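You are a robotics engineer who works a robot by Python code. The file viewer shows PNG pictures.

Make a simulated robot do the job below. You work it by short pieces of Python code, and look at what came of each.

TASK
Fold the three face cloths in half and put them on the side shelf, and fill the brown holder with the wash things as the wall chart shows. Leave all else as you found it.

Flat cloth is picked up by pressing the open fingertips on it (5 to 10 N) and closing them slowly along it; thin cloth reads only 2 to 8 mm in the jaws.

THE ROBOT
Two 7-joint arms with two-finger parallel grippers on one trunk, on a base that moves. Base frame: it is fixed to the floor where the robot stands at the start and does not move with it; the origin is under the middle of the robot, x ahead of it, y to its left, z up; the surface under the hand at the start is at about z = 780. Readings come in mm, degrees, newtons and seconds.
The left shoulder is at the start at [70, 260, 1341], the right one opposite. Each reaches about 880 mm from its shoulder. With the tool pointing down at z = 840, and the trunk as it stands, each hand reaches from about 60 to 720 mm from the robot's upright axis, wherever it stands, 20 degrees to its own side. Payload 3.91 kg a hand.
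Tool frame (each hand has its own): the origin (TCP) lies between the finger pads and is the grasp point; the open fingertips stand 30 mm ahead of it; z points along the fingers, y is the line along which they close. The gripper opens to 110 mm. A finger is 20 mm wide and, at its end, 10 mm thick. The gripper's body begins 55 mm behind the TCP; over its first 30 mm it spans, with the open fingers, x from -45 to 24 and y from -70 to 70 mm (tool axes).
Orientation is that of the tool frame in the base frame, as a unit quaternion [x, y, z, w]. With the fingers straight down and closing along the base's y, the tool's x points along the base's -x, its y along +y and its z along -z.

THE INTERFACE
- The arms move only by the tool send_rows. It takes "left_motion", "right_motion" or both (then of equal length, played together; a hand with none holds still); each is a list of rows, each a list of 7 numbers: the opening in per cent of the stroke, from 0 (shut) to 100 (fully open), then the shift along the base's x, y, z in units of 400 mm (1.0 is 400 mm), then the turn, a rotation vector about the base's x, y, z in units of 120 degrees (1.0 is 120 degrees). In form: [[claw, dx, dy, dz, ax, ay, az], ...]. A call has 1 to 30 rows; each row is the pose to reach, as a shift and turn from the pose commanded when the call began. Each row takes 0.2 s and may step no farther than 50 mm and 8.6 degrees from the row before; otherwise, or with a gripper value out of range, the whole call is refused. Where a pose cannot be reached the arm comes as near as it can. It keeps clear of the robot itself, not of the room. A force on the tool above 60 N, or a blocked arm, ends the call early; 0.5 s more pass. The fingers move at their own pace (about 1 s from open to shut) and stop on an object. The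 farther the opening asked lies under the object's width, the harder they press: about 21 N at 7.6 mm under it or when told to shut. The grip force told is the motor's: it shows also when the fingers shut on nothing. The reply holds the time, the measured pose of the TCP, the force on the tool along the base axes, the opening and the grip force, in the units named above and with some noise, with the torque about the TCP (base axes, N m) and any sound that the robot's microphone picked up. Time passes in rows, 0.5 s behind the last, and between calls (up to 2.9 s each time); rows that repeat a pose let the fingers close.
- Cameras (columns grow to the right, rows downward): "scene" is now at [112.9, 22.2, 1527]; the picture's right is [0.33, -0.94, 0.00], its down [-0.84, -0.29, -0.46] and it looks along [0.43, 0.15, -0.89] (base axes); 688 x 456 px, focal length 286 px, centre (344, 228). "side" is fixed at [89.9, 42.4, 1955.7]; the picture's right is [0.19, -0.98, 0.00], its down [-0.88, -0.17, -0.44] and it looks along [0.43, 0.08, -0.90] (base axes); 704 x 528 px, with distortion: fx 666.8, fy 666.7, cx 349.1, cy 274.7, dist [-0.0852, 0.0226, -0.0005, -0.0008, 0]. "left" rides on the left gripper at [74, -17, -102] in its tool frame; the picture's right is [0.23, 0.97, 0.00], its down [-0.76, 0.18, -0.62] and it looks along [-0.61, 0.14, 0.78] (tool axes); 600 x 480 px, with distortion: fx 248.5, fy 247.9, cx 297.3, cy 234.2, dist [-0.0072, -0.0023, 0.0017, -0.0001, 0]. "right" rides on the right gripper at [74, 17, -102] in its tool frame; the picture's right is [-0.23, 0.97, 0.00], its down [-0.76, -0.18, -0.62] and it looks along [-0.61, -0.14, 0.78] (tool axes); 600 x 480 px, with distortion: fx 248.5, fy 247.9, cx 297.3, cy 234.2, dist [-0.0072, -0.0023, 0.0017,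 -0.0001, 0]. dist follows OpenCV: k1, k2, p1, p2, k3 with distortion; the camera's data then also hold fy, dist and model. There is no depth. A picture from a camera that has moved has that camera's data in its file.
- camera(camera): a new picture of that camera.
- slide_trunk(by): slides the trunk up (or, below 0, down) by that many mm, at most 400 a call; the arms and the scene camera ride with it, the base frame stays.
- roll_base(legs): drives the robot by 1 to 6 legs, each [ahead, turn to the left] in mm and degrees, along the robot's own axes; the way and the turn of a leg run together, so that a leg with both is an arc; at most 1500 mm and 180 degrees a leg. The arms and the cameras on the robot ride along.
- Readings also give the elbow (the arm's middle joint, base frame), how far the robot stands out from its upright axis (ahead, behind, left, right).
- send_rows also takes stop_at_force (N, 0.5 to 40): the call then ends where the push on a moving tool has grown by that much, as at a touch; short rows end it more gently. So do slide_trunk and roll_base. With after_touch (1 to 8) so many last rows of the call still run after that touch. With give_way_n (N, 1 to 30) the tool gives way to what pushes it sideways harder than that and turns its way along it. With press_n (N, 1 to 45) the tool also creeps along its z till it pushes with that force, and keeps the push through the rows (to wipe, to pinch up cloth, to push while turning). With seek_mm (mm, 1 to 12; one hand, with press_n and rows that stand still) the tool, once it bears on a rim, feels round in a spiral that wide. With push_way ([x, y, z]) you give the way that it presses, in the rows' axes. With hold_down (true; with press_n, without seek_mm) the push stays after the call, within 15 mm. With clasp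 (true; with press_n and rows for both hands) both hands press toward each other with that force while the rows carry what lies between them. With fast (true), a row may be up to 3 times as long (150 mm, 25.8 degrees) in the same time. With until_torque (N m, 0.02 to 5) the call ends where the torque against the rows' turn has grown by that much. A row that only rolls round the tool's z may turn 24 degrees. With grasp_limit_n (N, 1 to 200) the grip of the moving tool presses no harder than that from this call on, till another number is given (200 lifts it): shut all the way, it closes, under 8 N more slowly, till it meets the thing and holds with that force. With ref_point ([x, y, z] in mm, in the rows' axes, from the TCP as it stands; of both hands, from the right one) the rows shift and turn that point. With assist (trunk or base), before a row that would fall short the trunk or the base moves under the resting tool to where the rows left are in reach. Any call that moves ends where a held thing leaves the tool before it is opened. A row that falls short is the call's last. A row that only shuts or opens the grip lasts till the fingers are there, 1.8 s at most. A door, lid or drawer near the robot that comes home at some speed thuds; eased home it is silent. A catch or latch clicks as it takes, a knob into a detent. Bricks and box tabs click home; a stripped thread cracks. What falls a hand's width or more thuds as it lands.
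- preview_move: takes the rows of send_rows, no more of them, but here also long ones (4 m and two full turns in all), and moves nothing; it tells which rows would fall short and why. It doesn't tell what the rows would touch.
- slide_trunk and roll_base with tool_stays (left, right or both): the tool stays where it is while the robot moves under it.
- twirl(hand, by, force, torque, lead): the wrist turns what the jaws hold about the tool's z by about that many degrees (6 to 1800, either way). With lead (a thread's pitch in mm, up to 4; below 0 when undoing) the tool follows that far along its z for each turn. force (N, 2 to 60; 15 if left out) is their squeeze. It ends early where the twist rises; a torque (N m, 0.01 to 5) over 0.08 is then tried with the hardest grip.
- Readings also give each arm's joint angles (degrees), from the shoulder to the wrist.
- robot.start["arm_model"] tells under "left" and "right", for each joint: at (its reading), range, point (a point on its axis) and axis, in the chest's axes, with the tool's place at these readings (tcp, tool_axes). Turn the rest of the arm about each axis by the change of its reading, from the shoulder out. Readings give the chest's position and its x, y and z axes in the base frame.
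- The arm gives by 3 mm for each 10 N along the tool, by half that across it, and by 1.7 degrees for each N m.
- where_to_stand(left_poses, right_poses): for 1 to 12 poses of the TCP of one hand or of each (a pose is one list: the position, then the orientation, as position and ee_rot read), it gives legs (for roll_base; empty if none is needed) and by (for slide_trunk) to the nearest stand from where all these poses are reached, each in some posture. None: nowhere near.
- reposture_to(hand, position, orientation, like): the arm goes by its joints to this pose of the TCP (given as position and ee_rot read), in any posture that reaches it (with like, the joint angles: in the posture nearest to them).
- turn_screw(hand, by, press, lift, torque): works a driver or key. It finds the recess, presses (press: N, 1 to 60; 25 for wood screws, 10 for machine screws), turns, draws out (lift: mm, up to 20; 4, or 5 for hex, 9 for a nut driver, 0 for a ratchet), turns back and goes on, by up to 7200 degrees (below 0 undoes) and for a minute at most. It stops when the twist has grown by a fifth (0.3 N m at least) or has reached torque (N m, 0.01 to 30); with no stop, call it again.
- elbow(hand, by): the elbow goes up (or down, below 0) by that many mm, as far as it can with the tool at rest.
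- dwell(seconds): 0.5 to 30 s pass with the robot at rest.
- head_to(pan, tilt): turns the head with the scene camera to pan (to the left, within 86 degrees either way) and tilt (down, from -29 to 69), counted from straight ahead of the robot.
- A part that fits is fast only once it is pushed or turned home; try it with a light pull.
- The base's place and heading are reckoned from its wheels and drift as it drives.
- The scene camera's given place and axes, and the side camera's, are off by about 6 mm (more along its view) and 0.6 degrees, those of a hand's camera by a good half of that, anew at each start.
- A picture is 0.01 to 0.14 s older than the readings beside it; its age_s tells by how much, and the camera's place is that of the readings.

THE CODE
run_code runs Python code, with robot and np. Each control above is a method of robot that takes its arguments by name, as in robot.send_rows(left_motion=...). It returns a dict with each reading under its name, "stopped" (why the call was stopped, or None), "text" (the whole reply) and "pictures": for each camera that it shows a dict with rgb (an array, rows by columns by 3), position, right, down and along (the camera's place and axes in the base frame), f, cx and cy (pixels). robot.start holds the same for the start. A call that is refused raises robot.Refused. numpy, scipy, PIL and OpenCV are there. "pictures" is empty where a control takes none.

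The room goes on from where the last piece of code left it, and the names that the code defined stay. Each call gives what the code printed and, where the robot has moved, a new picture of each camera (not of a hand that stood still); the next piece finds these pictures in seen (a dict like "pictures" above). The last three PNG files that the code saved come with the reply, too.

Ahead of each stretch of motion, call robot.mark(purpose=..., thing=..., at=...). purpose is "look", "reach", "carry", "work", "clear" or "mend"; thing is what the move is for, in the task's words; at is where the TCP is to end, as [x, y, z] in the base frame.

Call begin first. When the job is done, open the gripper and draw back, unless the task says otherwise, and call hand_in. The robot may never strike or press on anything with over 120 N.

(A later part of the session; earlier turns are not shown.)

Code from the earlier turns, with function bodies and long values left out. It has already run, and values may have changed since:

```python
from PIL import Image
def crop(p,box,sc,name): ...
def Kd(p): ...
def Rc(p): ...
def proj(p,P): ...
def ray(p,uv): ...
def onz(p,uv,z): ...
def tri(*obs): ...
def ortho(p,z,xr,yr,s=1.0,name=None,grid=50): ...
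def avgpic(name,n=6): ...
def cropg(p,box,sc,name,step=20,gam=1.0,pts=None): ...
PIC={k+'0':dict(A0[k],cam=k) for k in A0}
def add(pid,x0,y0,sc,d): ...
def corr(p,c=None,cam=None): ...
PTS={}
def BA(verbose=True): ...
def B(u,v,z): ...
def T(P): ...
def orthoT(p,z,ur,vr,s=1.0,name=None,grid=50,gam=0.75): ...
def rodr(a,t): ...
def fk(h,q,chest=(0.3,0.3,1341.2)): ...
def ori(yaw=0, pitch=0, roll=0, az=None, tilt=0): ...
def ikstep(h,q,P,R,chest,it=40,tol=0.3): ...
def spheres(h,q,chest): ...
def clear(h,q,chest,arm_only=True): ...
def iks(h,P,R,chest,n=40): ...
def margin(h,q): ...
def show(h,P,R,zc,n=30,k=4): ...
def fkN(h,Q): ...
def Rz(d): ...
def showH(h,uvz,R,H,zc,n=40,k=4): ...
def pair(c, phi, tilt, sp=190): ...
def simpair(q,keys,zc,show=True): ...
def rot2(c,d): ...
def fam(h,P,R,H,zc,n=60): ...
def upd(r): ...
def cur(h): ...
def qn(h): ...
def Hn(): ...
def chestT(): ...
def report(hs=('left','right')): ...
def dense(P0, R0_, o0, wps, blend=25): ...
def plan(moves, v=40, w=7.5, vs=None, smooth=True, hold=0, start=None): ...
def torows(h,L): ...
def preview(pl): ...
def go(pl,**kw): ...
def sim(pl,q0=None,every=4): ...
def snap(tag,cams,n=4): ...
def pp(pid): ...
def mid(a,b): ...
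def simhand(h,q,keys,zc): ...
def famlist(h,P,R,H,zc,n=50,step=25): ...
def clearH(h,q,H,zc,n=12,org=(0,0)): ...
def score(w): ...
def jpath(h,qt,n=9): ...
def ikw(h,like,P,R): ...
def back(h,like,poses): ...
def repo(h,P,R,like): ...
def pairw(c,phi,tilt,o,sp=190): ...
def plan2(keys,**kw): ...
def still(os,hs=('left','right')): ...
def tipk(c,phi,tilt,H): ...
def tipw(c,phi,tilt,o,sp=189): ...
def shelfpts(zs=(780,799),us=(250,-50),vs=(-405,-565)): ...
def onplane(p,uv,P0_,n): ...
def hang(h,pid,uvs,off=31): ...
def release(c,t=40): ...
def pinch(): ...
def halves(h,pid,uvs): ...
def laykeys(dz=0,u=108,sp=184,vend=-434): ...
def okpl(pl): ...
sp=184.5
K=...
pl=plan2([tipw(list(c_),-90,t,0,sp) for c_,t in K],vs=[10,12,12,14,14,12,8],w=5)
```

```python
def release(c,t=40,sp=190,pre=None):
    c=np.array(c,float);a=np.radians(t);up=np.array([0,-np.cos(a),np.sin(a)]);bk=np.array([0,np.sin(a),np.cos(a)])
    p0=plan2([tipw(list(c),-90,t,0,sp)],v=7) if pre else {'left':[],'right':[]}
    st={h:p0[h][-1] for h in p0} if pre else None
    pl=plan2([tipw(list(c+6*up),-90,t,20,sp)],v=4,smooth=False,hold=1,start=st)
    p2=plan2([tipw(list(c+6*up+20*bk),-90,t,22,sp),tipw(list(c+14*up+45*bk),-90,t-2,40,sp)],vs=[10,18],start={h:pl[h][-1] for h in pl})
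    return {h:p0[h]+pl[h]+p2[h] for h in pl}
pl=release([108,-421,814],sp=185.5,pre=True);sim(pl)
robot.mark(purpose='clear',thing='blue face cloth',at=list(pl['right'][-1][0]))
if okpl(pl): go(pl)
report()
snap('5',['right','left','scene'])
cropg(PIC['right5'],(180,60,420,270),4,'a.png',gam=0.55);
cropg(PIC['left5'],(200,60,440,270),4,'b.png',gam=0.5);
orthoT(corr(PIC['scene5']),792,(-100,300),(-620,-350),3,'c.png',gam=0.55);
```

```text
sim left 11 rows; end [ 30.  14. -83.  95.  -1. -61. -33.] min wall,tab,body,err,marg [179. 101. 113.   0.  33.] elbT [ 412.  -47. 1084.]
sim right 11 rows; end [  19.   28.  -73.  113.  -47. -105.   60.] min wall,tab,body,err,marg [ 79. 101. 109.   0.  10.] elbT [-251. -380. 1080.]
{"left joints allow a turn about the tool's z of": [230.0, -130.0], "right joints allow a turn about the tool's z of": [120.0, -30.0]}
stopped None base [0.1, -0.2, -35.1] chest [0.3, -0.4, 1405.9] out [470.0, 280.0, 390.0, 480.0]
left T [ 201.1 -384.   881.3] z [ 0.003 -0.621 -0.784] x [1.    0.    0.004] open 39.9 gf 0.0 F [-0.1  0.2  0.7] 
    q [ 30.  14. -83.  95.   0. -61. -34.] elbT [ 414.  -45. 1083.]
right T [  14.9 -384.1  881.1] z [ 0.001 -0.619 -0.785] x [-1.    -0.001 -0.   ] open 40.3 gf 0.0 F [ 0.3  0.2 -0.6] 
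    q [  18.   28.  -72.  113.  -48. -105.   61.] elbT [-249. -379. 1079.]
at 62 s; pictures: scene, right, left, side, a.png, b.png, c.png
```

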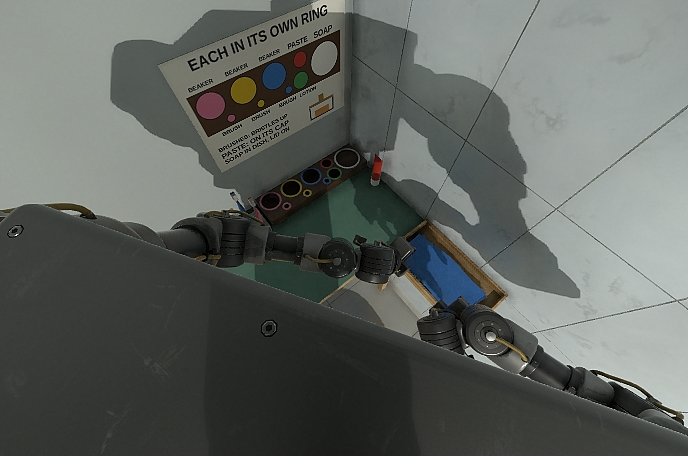

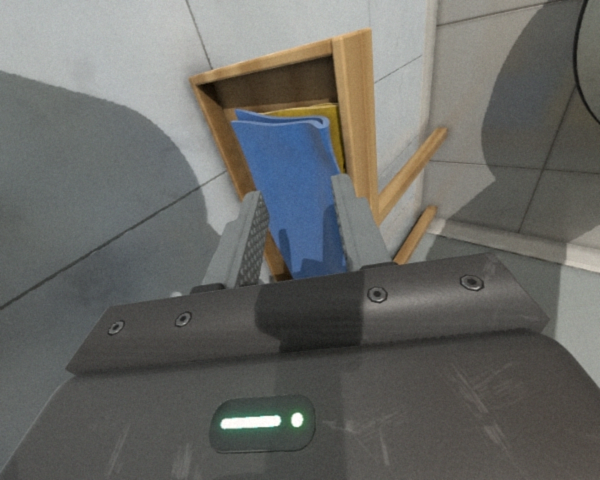

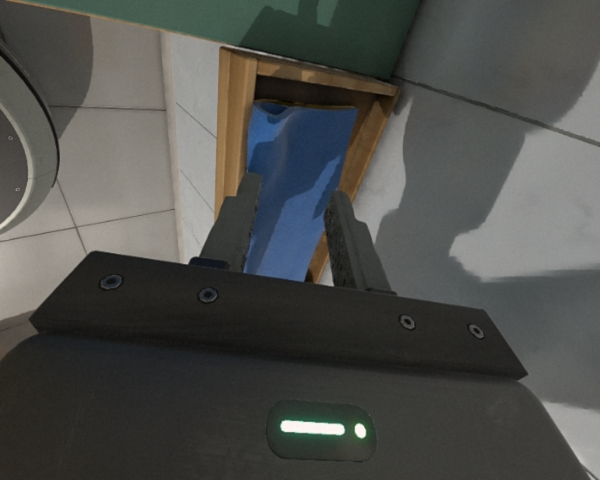

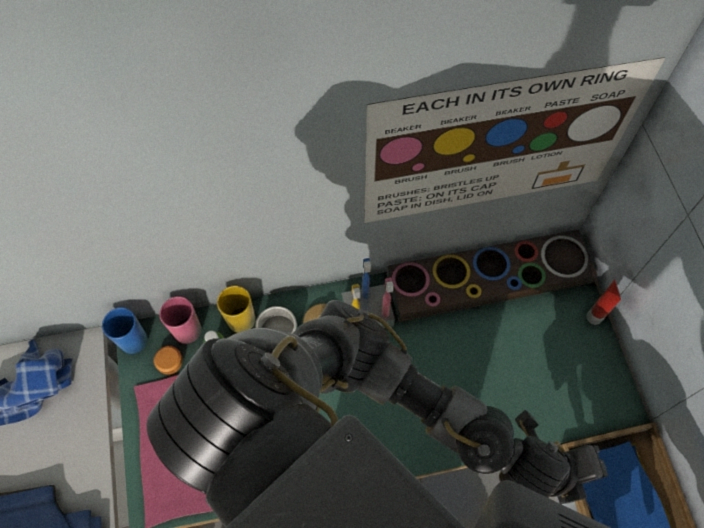

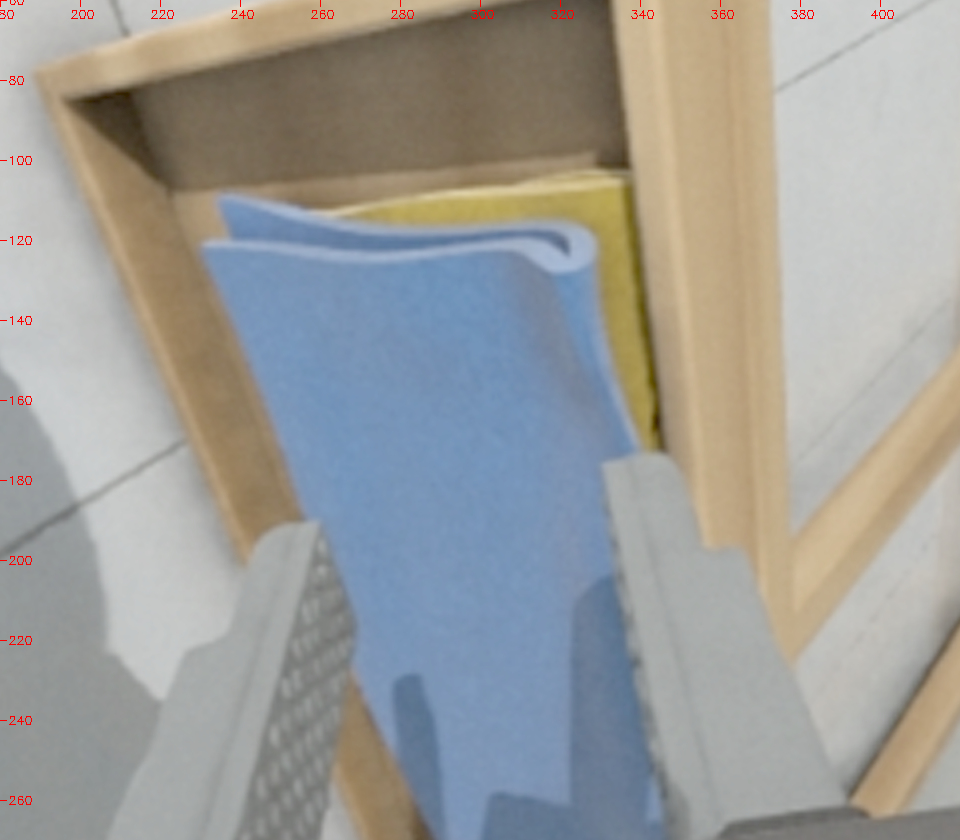

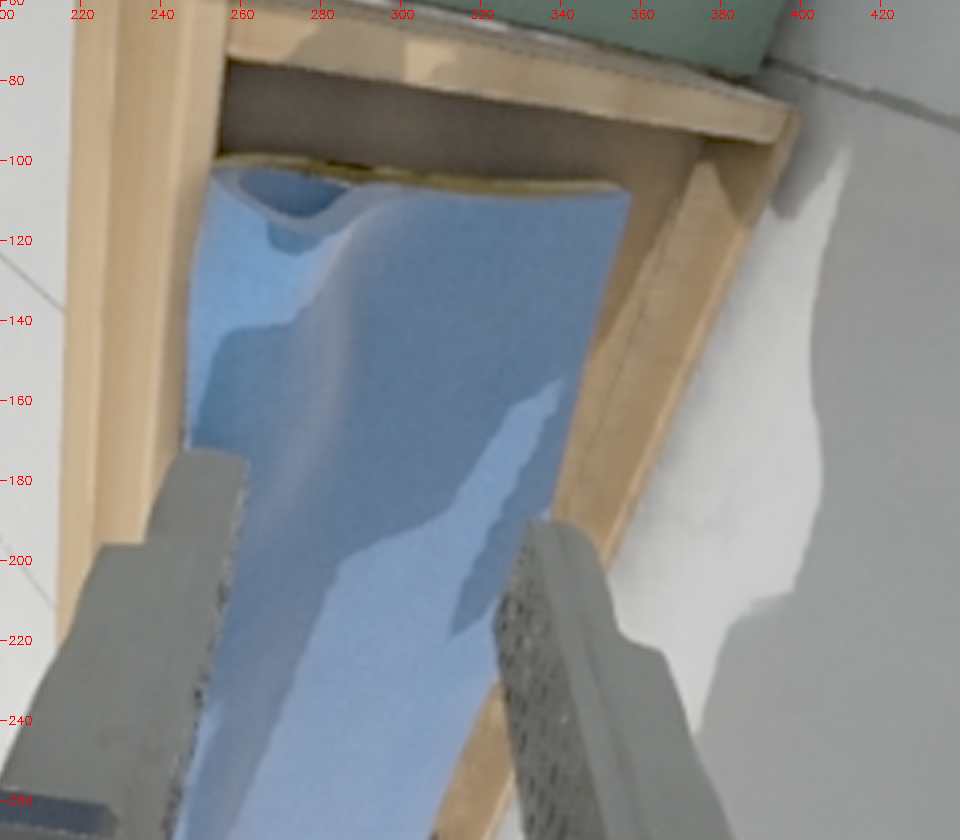

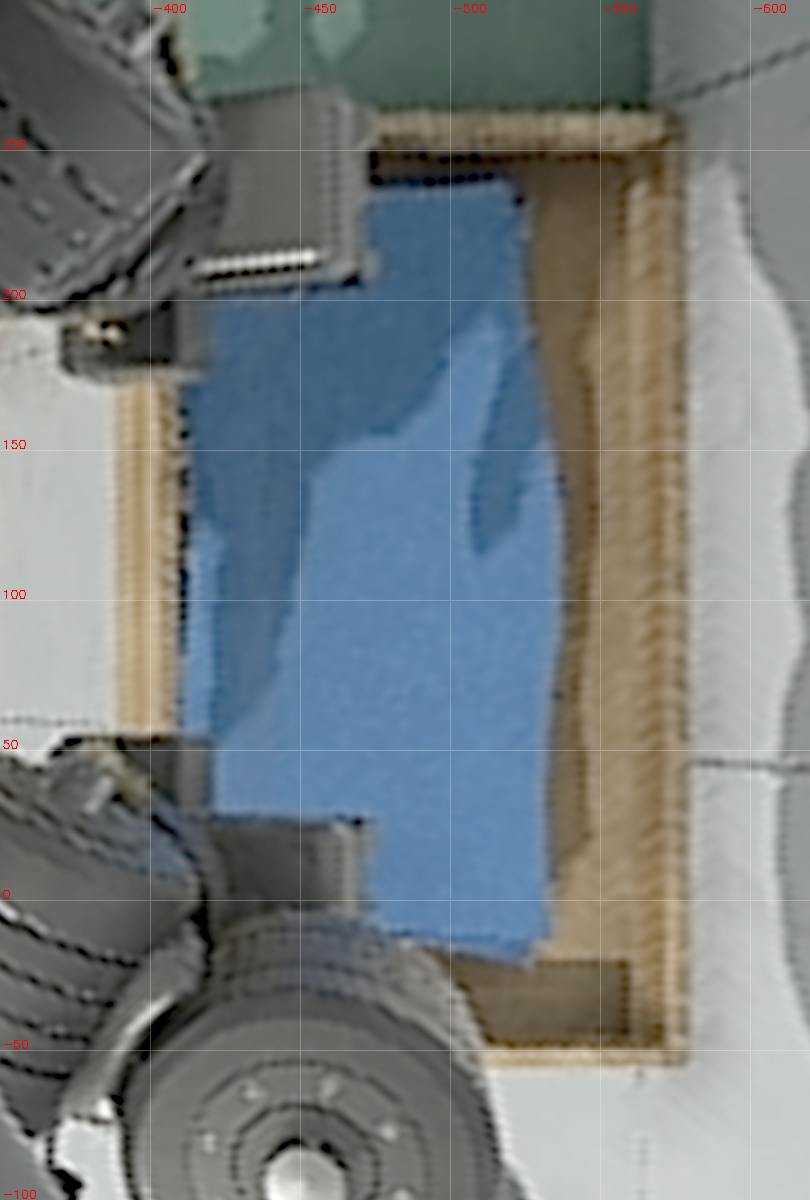

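```python
pBL=T(PTS['pTL'])+T(PTS['pBR'])-T(PTS['pTR']);print(pBL)
orthoT(corr(PIC['side0']),784,(250,560),(30,380),3,'a.png',grid=25);
zc=1406;H0=Hn();print(H0)
for Hp in(10,15,20,25):
    c0=[108,-403,858];c1=list(Rz(Hp)@[470,-20,924]);c2=list(Rz(-58)@[470,-20,924])
    keys=[tipk(rot2(c0,Hp-H0),-90+Hp-H0,38,Hp),tipk([405,170,845],-6,18,Hp),tipk([398,200,815],0,2,Hp),tipk([398,200,784],0,0,Hp),tipk([400,200,880],0,24,Hp),tipk(c1,Hp-9,33,Hp),tipk(c2,-67,33,-58),tipk([108,-541,925],-90,35,-58),tipk([108,-430,822],-90,40,-58)]
    print(Hp)
    for h in('left','right'):
        qs,w=simhand(h,qn(h),keys,zc);print('  ',h,w.round(),'pick',qs[2].round(),'carry',qs[4].round(),qs[-1].round())
```

```text
[267.4 324.7 783.1]
-57.900000000000006
10
   left [ 89. 110. 138.   1.   1.] pick [ 32.  24. -53.  74. -76. -49.  16.] carry [ 30.  17. -55. 106. -67. -79.  26.] [  45.   10. -106.   83.   -1.  -52.   -7.]
   right [ 75. 110.  43.   1.  12.] pick [ 22.  -9. -39.  62. -50. -81.   9.] carry [ 17.  16. -45. 112. -51. -95.  16.] [ 28.  28. -86. 103. -50. -98.  74.]
15
   left [ 89. 110. 132.   1.   1.] pick [ 35.  18. -54.  68. -75. -51.  10.] carry [ 29.  17. -54. 106. -65. -79.  23.] [  45.   10. -106.   83.   -1.  -52.   -8.]
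   right [ 76. 110.  47.   1.  12.] pick [ 17.  -6. -33.  68. -49. -85.   7.] carry [ 17.  16. -46. 112. -49. -95.  15.] [ 29.  28. -87. 103. -49. -98.  73.]
20
   left [ 89. 110. 114.   1.   2.] pick [ 35.  12. -50.  62. -74. -55.   1.] carry [ 26.  17. -52. 106. -59. -80.  15.] [  43.   10. -103.   83.   -1.  -52.  -12.]
   right [ 77. 110.  54.   1.  13.] pick [ 13.  -5. -27.  74. -47. -87.   4.] carry [ 17.  17. -47. 112. -48. -95.  14.] [ 29.  28. -88. 103. -47. -98.  72.]
25
   left [ 89. 110. 103.   0.   5.] pick [ 31.   4. -36.  56. -67. -68. -19.] carry [ 22.  17. -49. 108. -43. -82.  -3.] [ 37.  11. -95.  83.   1. -52. -22.]
   right [ 78. 110.  63.   1.  13.] pick [  9.  -3. -21.  80. -43. -89.   0.] carry [ 18.  17. -48. 112. -46. -95.  13.] [ 30.  28. -89. 104. -45. -97.  71.]
at 62 s; pictures: a.png
```

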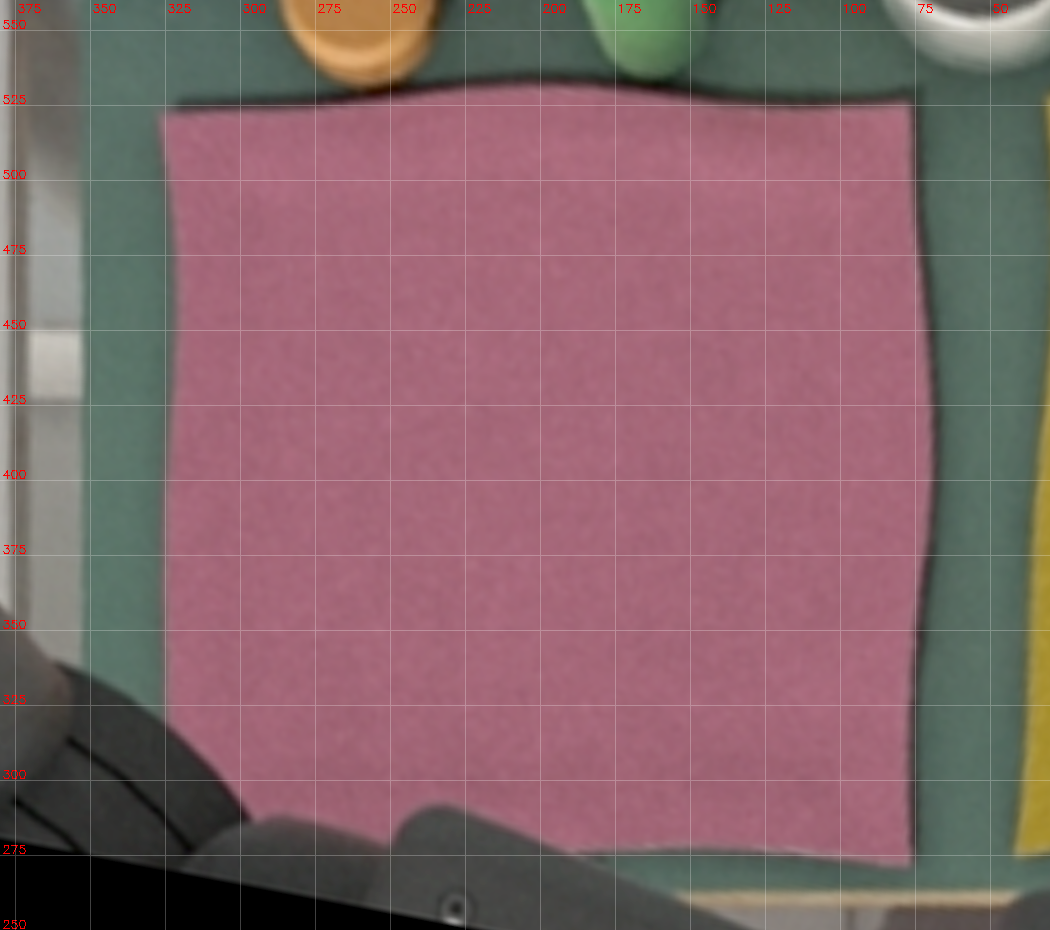

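```python
robot.mark(purpose='reach',thing='pink face cloth',at=list(B(398,105,814)))
r=upd(robot.roll_base(legs=[[0,82]]));report()
snap('7',['scene','left','right'])
orthoT(corr(PIC['scene7']),784,(250,700),(-100,450),2,'a.png',grid=25);
a=orthoT(corr(PIC['left7']),784,(250,560),(30,380),2,None,grid=25);b=orthoT(corr(PIC['right7']),784,(250,560),(30,380),2,None,grid=25);Image.fromarray(np.hstack([a,b])).save('b.png')
```

```text
stopped None base [-0.2, -0.5, 46.8] chest [0.6, -0.3, 1405.9] out [470.0, 280.0, 390.0, 480.0]
left T [408.8 143.5 881.7] z [ 0.615 -0.086 -0.784] x [0.143 0.99  0.003] open 39.9 gf 0.0 F [-0.1 -0.3  0.8] 
    q [ 30.  14. -83.  95.   0. -61. -34.] elbT [ 104.  402. 1083.]
right T [382.4 -40.5 880.8] z [ 0.612 -0.089 -0.786] x [-0.145 -0.989 -0.001] open 40.3 gf 0.0 F [-0.1  0.4 -0.4] 
    q [  18.   28.  -72.  113.  -48. -105.   61.] elbT [ 340. -301. 1079.]
at 66 s; pictures: scene, right, left, side, a.png, b.png
```

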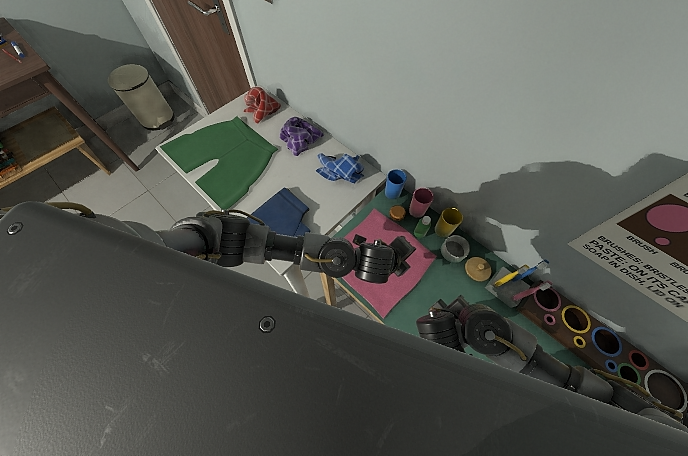

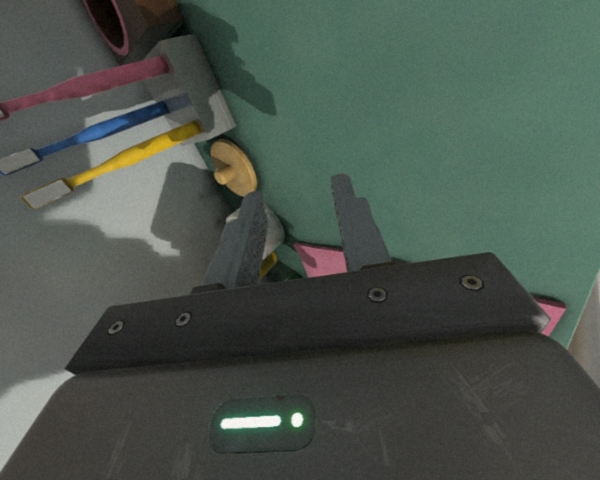

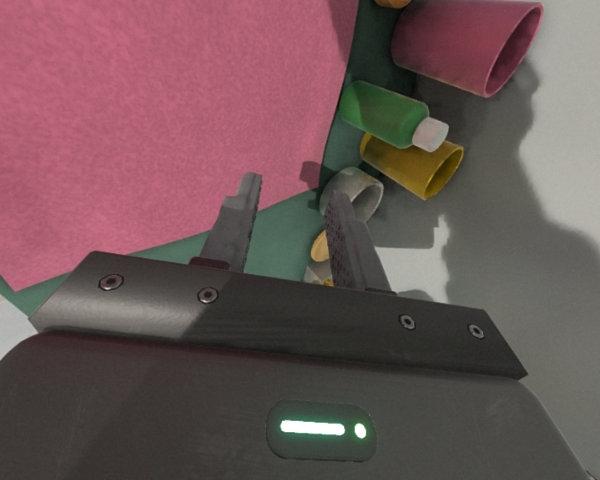

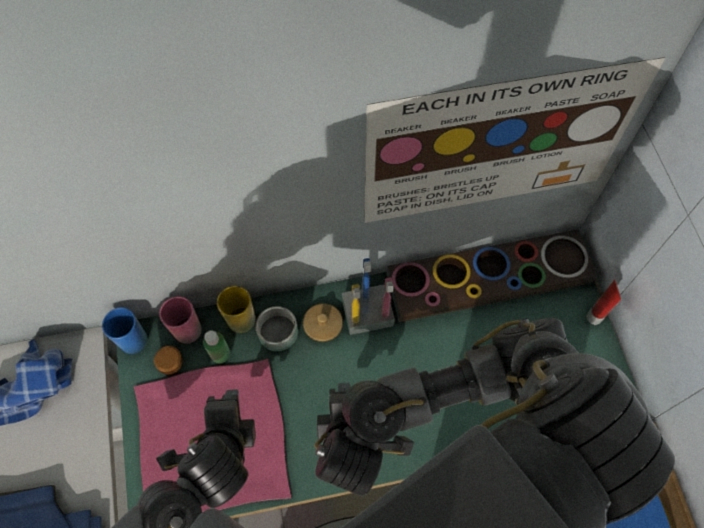

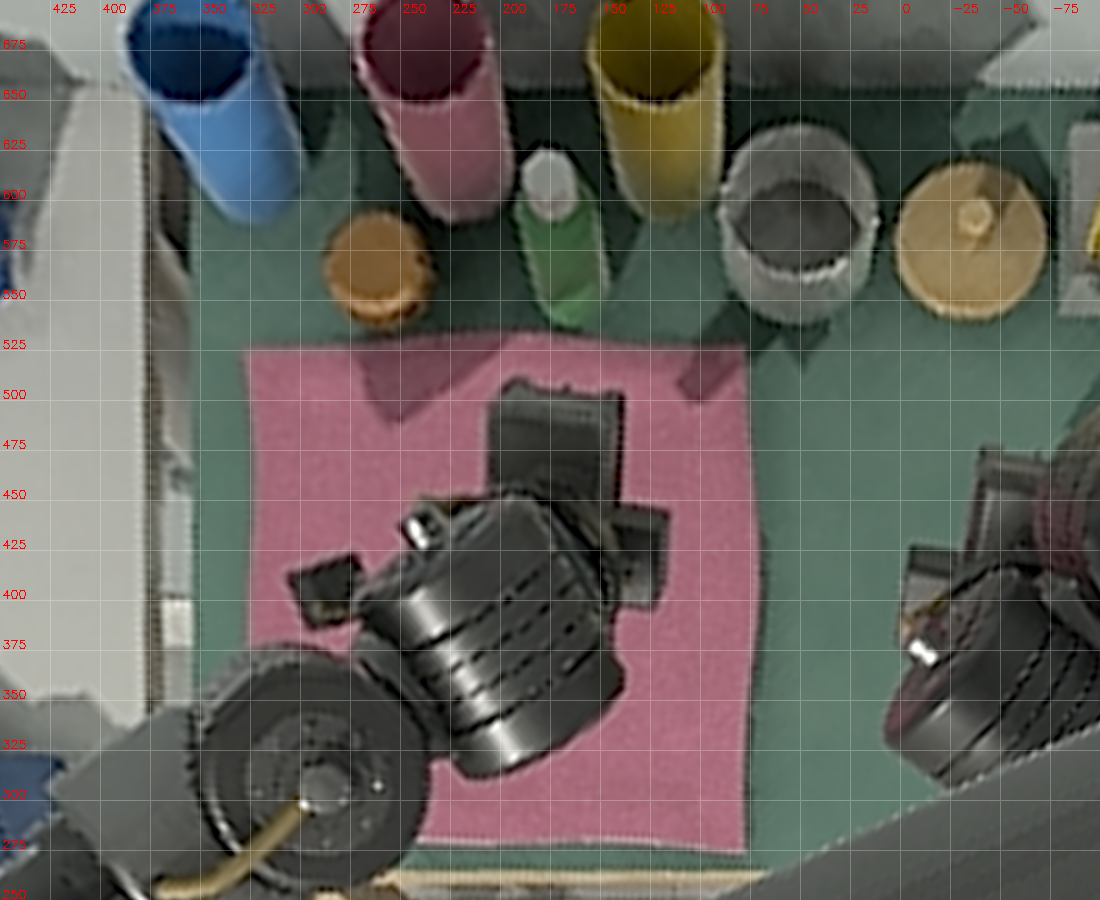

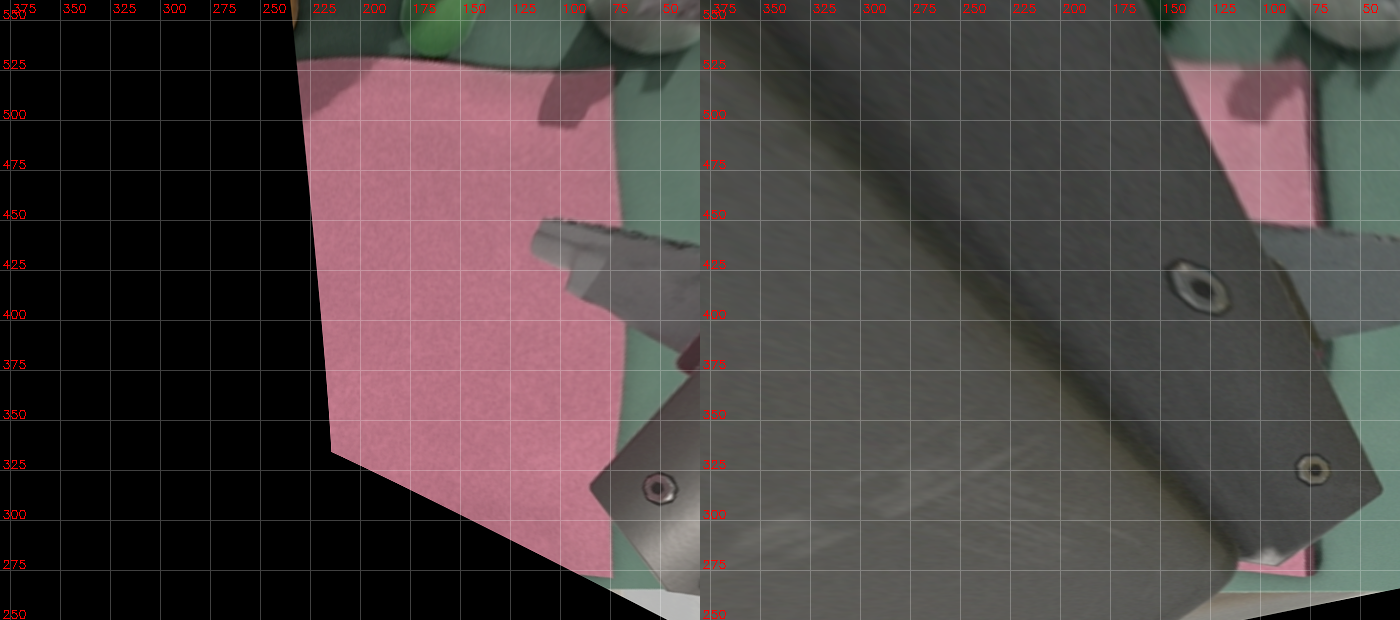

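```python
c=[398.5,198.5];php=0.6;sp=192
pl=plan2([tipw([408,165,842],-3,16,58,sp),tipw(c+[815],php,2,58,sp),tipw(c+[800],php,0,58,sp),tipw(c+[787],php,0,58,sp)],vs=[34,24,16,10],w=6);sim(pl)
robot.mark(purpose='reach',thing='pink face cloth',at=list(pl['right'][-1][0]))
if okpl(pl):
    r=go(pl);report()
    if not r['stopped']:
        robot.mark(purpose='work',thing='pink face cloth',at=list(cur('right')[0]))
        pinch();report()
```

```text
sim left 10 rows; end [ 29.   3. -30.  59. -68. -72. -21.] min wall,tab,body,err,marg [198. 114.  95.   0.   7.] elbT [ 144.  354. 1087.]
sim right 10 rows; end [  9.  -4. -21.  80. -44. -90.  -1.] min wall,tab,body,err,marg [195. 114.  62.   0.  12.] elbT [ 237. -141. 1038.]
{"left joints allow a turn about the tool's z of": [230.0, -210.0], "right joints allow a turn about the tool's z of": [210.0, -280.0]}
stopped None base [-0.2, -0.5, 46.8] chest [0.0, 0.2, 1405.5] out [540.0, 280.0, 340.0, 320.0]
left T [397.4 294.7 816.7] z [ 0.004 -0.002 -1.   ] x [-0.012  1.    -0.002] open 58.9 gf 0.1 F [-0.3 -0.1  0.5] 
    q [ 27.   2. -28.  60. -66. -74. -24.] elbT [ 139.  348. 1082.]
right T [400.1 102.6 816.7] z [-0.002 -0.001 -1.   ] x [ 0.012 -1.     0.001] open 58.2 gf 0.1 F [ 0.1 -0.4  0.1] 
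    q [  9.  -4. -21.  80. -44. -90.  -1.] elbT [ 237. -140. 1038.]
stopped in row 6 (right hand): the held thing left the tool; the commanded pose is now the measured one
stopped None base [-0.2, -0.5, 46.8] chest [-1.2, -1.0, 1405.5] out [540.0, 280.0, 340.0, 320.0]
left T [396.9 294.2 813.8] z [ 0.002  0.004 -1.   ] x [-0.011  1.     0.004] open 4.5 gf 21.1 F [-3.9 -0.3  6.4] 
    q [ 28.   3. -29.  59. -65. -74. -24.] elbT [ 140.  350. 1083.]
right T [398.7 103.4 814.5] z [ 0.007  0.004 -1.   ] x [ 0.008 -1.    -0.004] open 8.7 gf 2.7 F [-0.6  0.4  4.4] 
    q [ 10.  -3. -22.  80. -44. -89.  -0.] elbT [ 240. -143. 1038.]
at 77 s; pictures: scene, right, left, side
```

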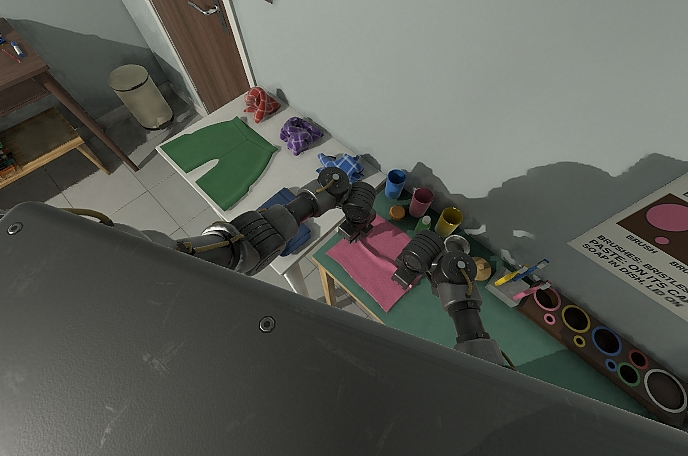

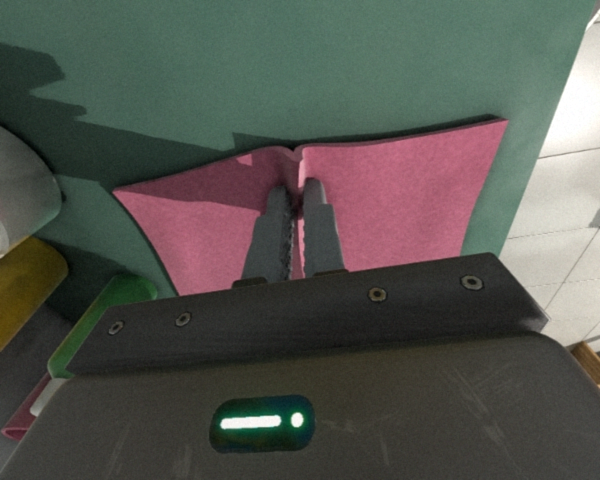

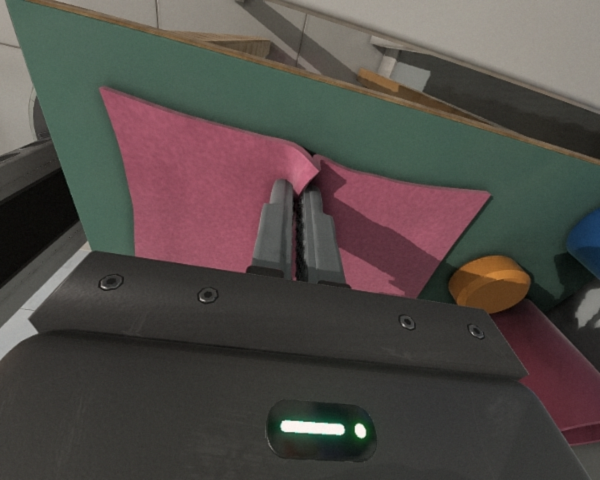

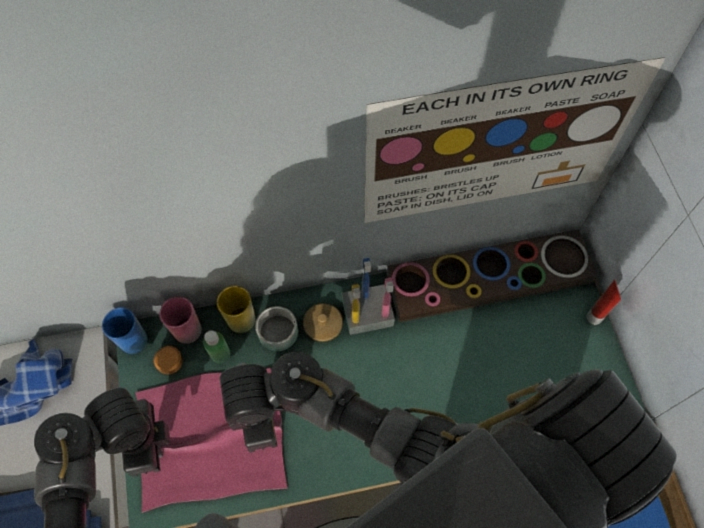

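```python
r=upd(robot.send_rows(**still([0,0],hs=('right',))));print(r['text'][:900]);report()
```

```text
clock: 77.8
left_position: [252.0, 425.0, 813.9]
left_ee_rot: [0.549, 0.836, 0.001, 0.0]
left_wrist_force: [-3.7, -1.7, 5.9]
left_mean force: [-3.7, -1.84, 5.98]
left_wrist_torque: [-0.02, 0.1, 0.01]
left_opening: 4.5
left_gripper_force: 20.6
left_joint angles: [27.7, 2.6, -28.8, 59.2, -65.1, -73.5, -24.3]
left_elbow: [-7.0, 377.0, 1083.0]
right_position: [327.5, 249.8, 814.4]
right_ee_rot: [0.835, -0.55, 0.0, -0.004]
right_wrist_force: [-0.4, -0.1, 5.0]
right_mean force: [-0.54, -0.19, 4.87]
right_wrist_torque: [0.05, 0.01, -0.01]
right_opening: 8.7
right_gripper_force: 3.0
right_joint angles: [9.5, -3.0, -22.5, 79.6, -43.7, -88.7, -0.1]
right_elbow: [277.0, -39.0, 1038.0]
right joints allow a turn about the tool's z of: [190.0, -280.0]
trunk travel left (down, up): [-916.0, 24.0]
robot x, y, heading: [-0.2, -0.5, 46.8]
stands out: [540.0, 280.0, 340.0, 320.0]
chest position: [-1.1, -0.
stopped None base [-0.2, -0.5, 46.8] chest [-1.1, -0.9, 1405.5] out [540.0, 280.0, 340.0, 320.0]
left T [397.  294.1 813.9] z [ 0.002  0.001 -1.   ] x [-0.011  1.     0.001] open 4.5 gf 20.6 F [-4.1 -0.1  5.9] 
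    q [ 28.   3. -29.  59. -65. -74. -24.] elbT [ 140.  350. 1083.]
right T [398.7 103.4 814.4] z [ 0.007  0.004 -1.   ] x [ 0.008 -1.    -0.004] open 8.7 gf 3.0 F [-0.4  0.1  5. ] 
    q [ 10.  -3. -22.  80. -44. -89.  -0.] elbT [ 240. -143. 1038.]
at 78 s; pictures: scene, side
```

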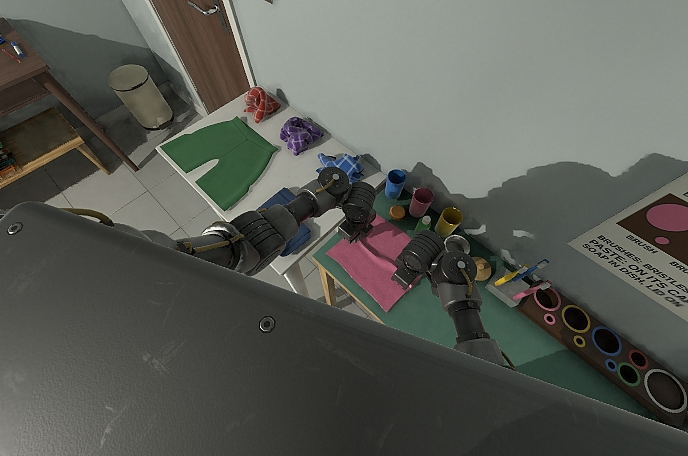

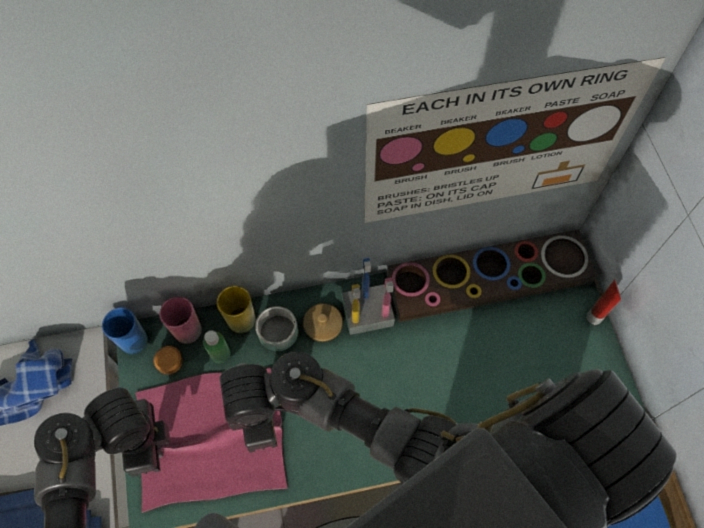

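```python
robot.mark(purpose='mend',thing='pink face cloth',at=list(cur('right')[0]))
r=upd(robot.send_rows(**still([13,0,0],hs=('right',))));report()
snap('t',['right']);cropg(PIC['rightt'],(200,110,400,290),5,'a.png',gam=0.6);
```

```text
stopped None base [-0.2, -0.5, 46.8] chest [-0.8, -0.8, 1405.5] out [540.0, 280.0, 340.0, 320.0]
left T [397.  294.1 813.8] z [-0.001  0.002 -1.   ] x [-0.011  1.     0.002] open 4.5 gf 20.7 F [-4.7 -0.4  6.5] 
    q [ 28.   3. -29.  59. -65. -74. -24.] elbT [ 140.  349. 1083.]
right T [398.5 103.7 814.8] z [ 0.011  0.005 -1.   ] x [ 0.008 -1.    -0.005] open 4.3 gf 20.9 F [ 1.  -0.1  1.8] 
    q [ 10.  -3. -23.  80. -44. -89.   0.] elbT [ 240. -144. 1038.]
at 80 s; pictures: scene, right, side, a.png
```

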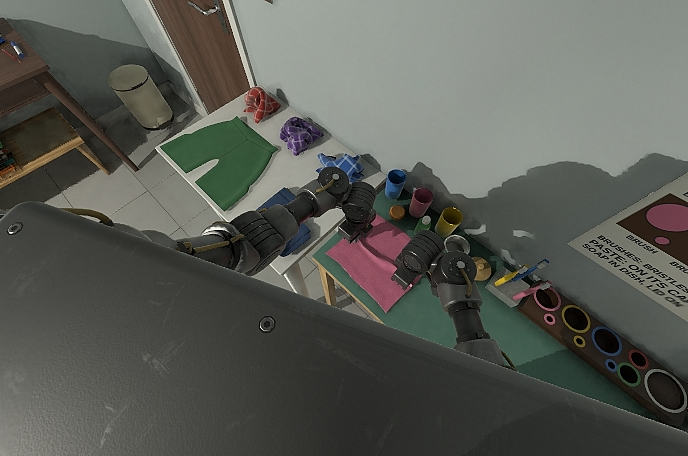

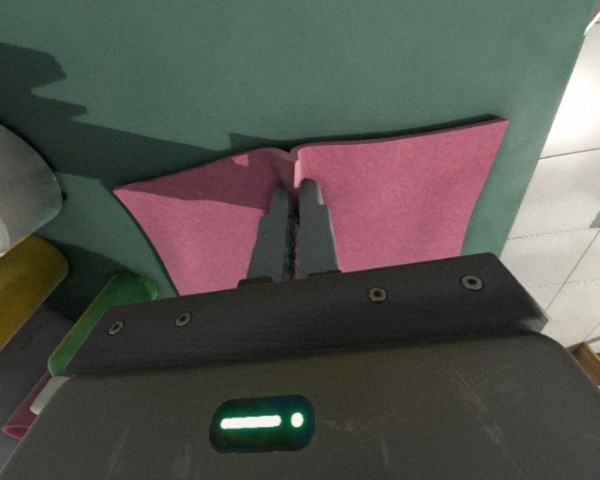

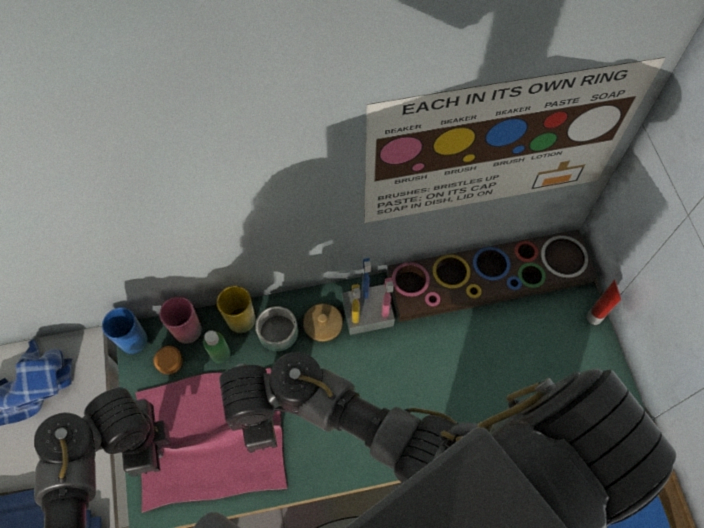

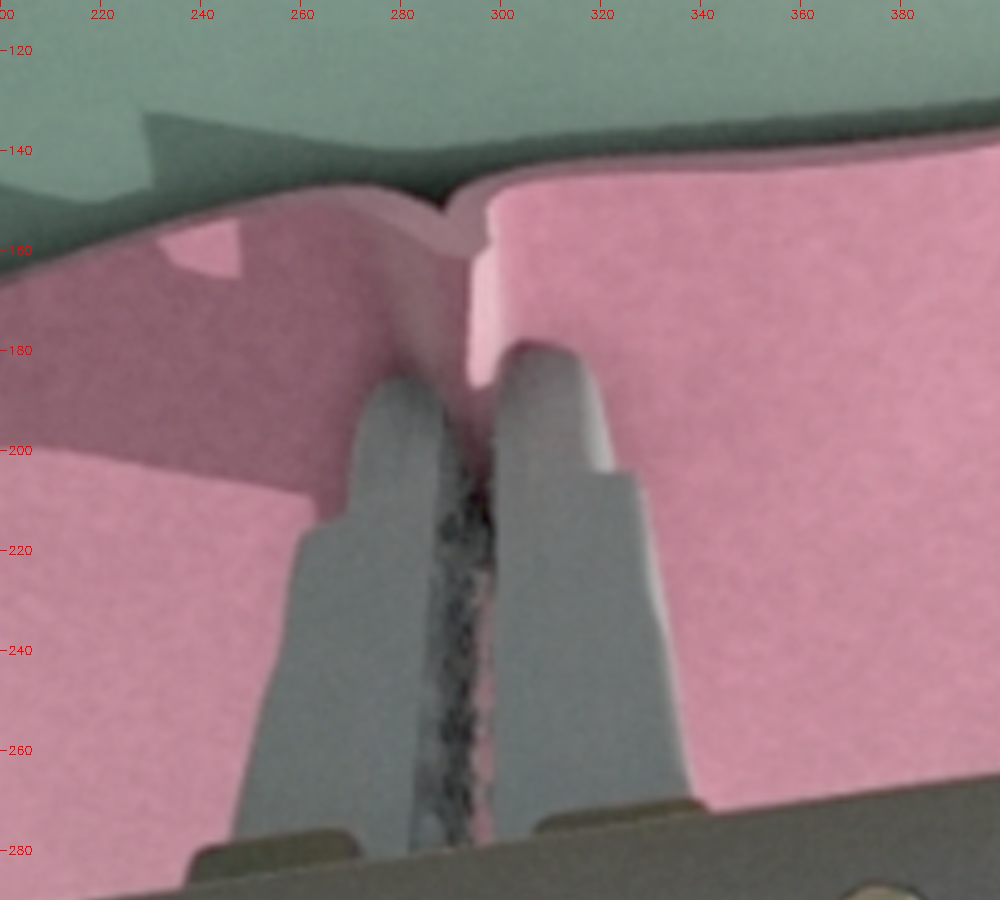

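```python
sp=190;Hp=Hn();c=[397.8,198.9];c1=list(Rz(Hp)@[472,-20,930])
pl=plan2([tipw(c+[800],php,2,0,sp),tipw([401,199,880],php,22,0,sp),tipw([406,196,914],php+2,28,0,sp),tipw(c1,Hp-9,33,0,sp)],vs=[10,16,20,24],w=5);sim(pl)
robot.mark(purpose='work',thing='pink face cloth',at=list(pl['right'][-1][0]))
if okpl(pl): go(pl)
report()
```

```text
sim left 12 rows; end [ 21.  16. -46. 108. -45. -83.  -5.] min wall,tab,body,err,marg [202. 115.  94.   0.   8.] elbT [  63.  400. 1066.]
sim right 12 rows; end [ 16.  16. -44. 113. -48. -96.  12.] min wall,tab,body,err,marg [200. 116.  67.   0.  10.] elbT [ 316. -233. 1056.]
{"left joints allow a turn about the tool's z of": [270.0, -280.0], "right joints allow a turn about the tool's z of": [40.0, -300.0]}
stopped None base [-0.2, -0.5, 46.8] chest [0.3, -0.2, 1405.4] out [510.0, 280.0, 420.0, 330.0]
left T [400.3 261.2 952.8] z [ 0.528  0.138 -0.838] x [-0.254  0.967 -0.   ] open 4.3 gf 21.7 F [-0.3 -0.1  0.4] 
    q [ 21.  16. -47. 108. -44. -82.  -5.] elbT [  63.  404. 1068.]
right T [449.2  77.2 952.4] z [ 0.518  0.134 -0.845] x [ 0.259 -0.966  0.006] open 4.3 gf 20.7 F [-0.1  0.1 -0.5] 
    q [  82.   -3. -135.  110.  -73.  -49.  131.] elbT [ 490.  -19. 1330.]
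at 85 s; pictures: scene, right, left, side
```

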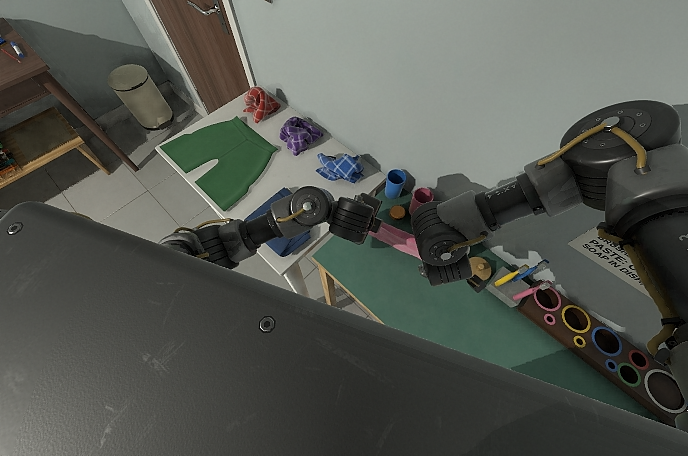

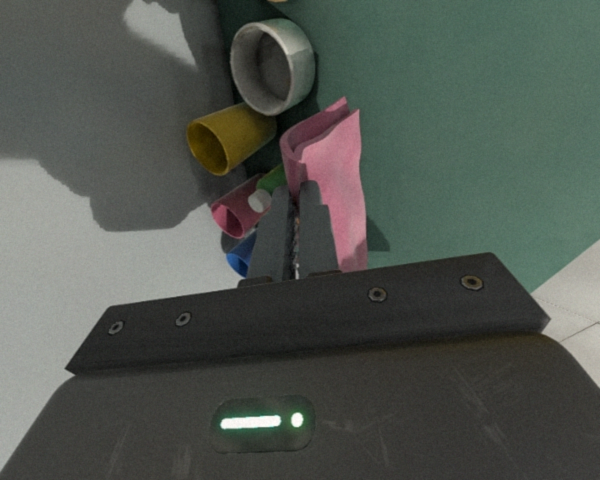

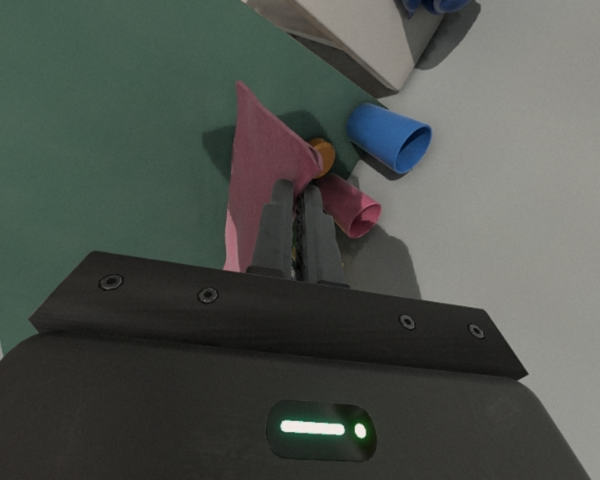

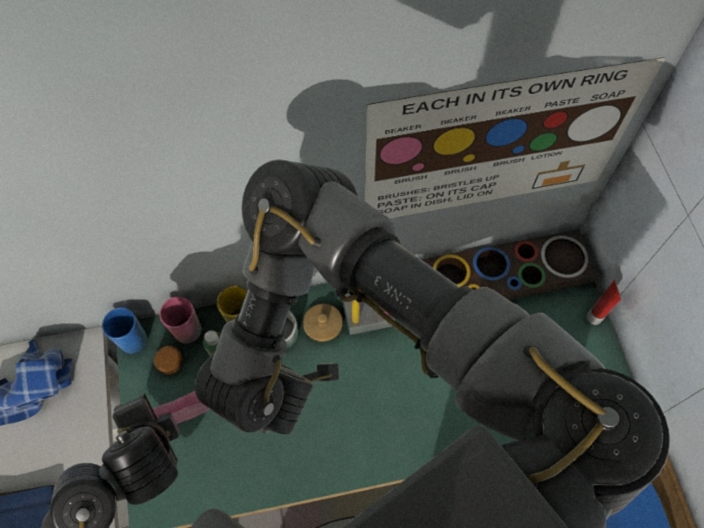

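```python
def famnow(h,P,R,n=80,step=18):
    c,Rch=chestT();L=iks(h,Rch.T@(P-c),Rch.T@R,(0,0,0),n);L.sort(key=lambda q:fk(h,q,(0,0,0))[2][3][2]);last=None
    for q in L:
        e=c+Rch@fk(h,q,(0,0,0))[2][3]
        if last is None or np.abs(q-last).max()>step/2: print('   ',q.round(),round(margin(h,q)),np.round(clearH(h,q,Hn(),c[2])),T(e).round(),'r',round(np.hypot(*e[:2])));last=q
famnow('right',*cur('right'))
zc=1405
for Hs in(-58,-70,-78):
    c1=list(Rz(Hn())@[472,-20,930]);c2=list(Rz(Hs)@[472,-20,930])
    keys=[tipk(c1,Hn()-9,33,Hn()),tipk(c2,Hs-9,33,Hs),tipk([108,-541,925],-90,35,Hs),tipk([108,-430,822],-90,40,Hs)]
    qs,w=simhand('right',qn('right'),keys,zc);print(Hs,w.round(),qs[-2].round(),qs[-1].round())
```

```text
[  12.    5.  -28.  109.  -80. -100.   26.] 4 [199. 184.  93.] [ 273. -184. 1041.] r 329
    [ 13.   9. -33. 111. -69. -98.  21.] 15 [203. 186. 107.] [ 289. -204. 1045.] r 353
    [ 14.  12. -38. 111. -59. -97.  16.] 18 [208. 189. 117.] [ 300. -218. 1049.] r 371
    [ 16.  15. -44. 112. -47. -96.  10.] 19 [214. 194. 129.] [ 315. -233. 1055.] r 391
    [ 18.  18. -50. 113. -34. -95.   4.] 20 [221. 199. 139.] [ 328. -244. 1062.] r 409
    [ 20.  21. -57. 113. -19. -94.  -3.] 21 [229. 207. 150.] [ 345. -253. 1071.] r 428
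    [ 24.  23. -65. 114.  -4. -94. -11.] 21 [222. 216. 146.] [ 362. -257. 1081.] r 444
    [ 27.  24. -73. 114.  10. -94. -18.] 21 [207. 225. 142.] [ 378. -257. 1091.] r 457
    [ 30.  24. -78. 113.  20. -94. -23.] 21 [197. 227. 139.] [ 388. -253. 1098.] r 464
    [ 37.  23. -92. 112.  46. -96. -36.] 19 [172. 218. 136.] [ 415. -234. 1116.] r 477
    [ 40.  22. -98. 112.  56. -96. -41.] 19 [163. 214. 135.] [ 425. -223. 1124.] r 480
    [  43.   21. -103.  111.   65.  -97.  -46.] 18 [156. 211. 136.] [ 434. -210. 1132.] r 482
    [  80.   -1. -132.  110.  -75.  -50.  130.] 9 [107. 229. 158.] [ 494.  -30. 1321.] r 494
    [  87.  -10. -144.  111.  -63.  -45.  135.] 3 [122. 228. 151.] [ 473.   15. 1360.] r 473
-58 [-25. 109. 144.  18.   1.] [  83.   12. -140.  113.  -74.  -51.  146.] [  61.   -2. -145.   98.  -83.  -56.  161.]
-70 [ 11. 110. 141.   5.   3.] [  83.    4. -135.  103.  -67.  -47.  127.] [  61.   -8. -141.   91.  -81.  -59.  148.]
-78 [ 24. 110. 135.   0.   7.] [  83.   -2. -133.   96.  -63.  -44.  116.] [  62.  -13. -140.   87.  -76.  -59.  136.]
at 85 s; pictures: none, as the robot has not moved
```

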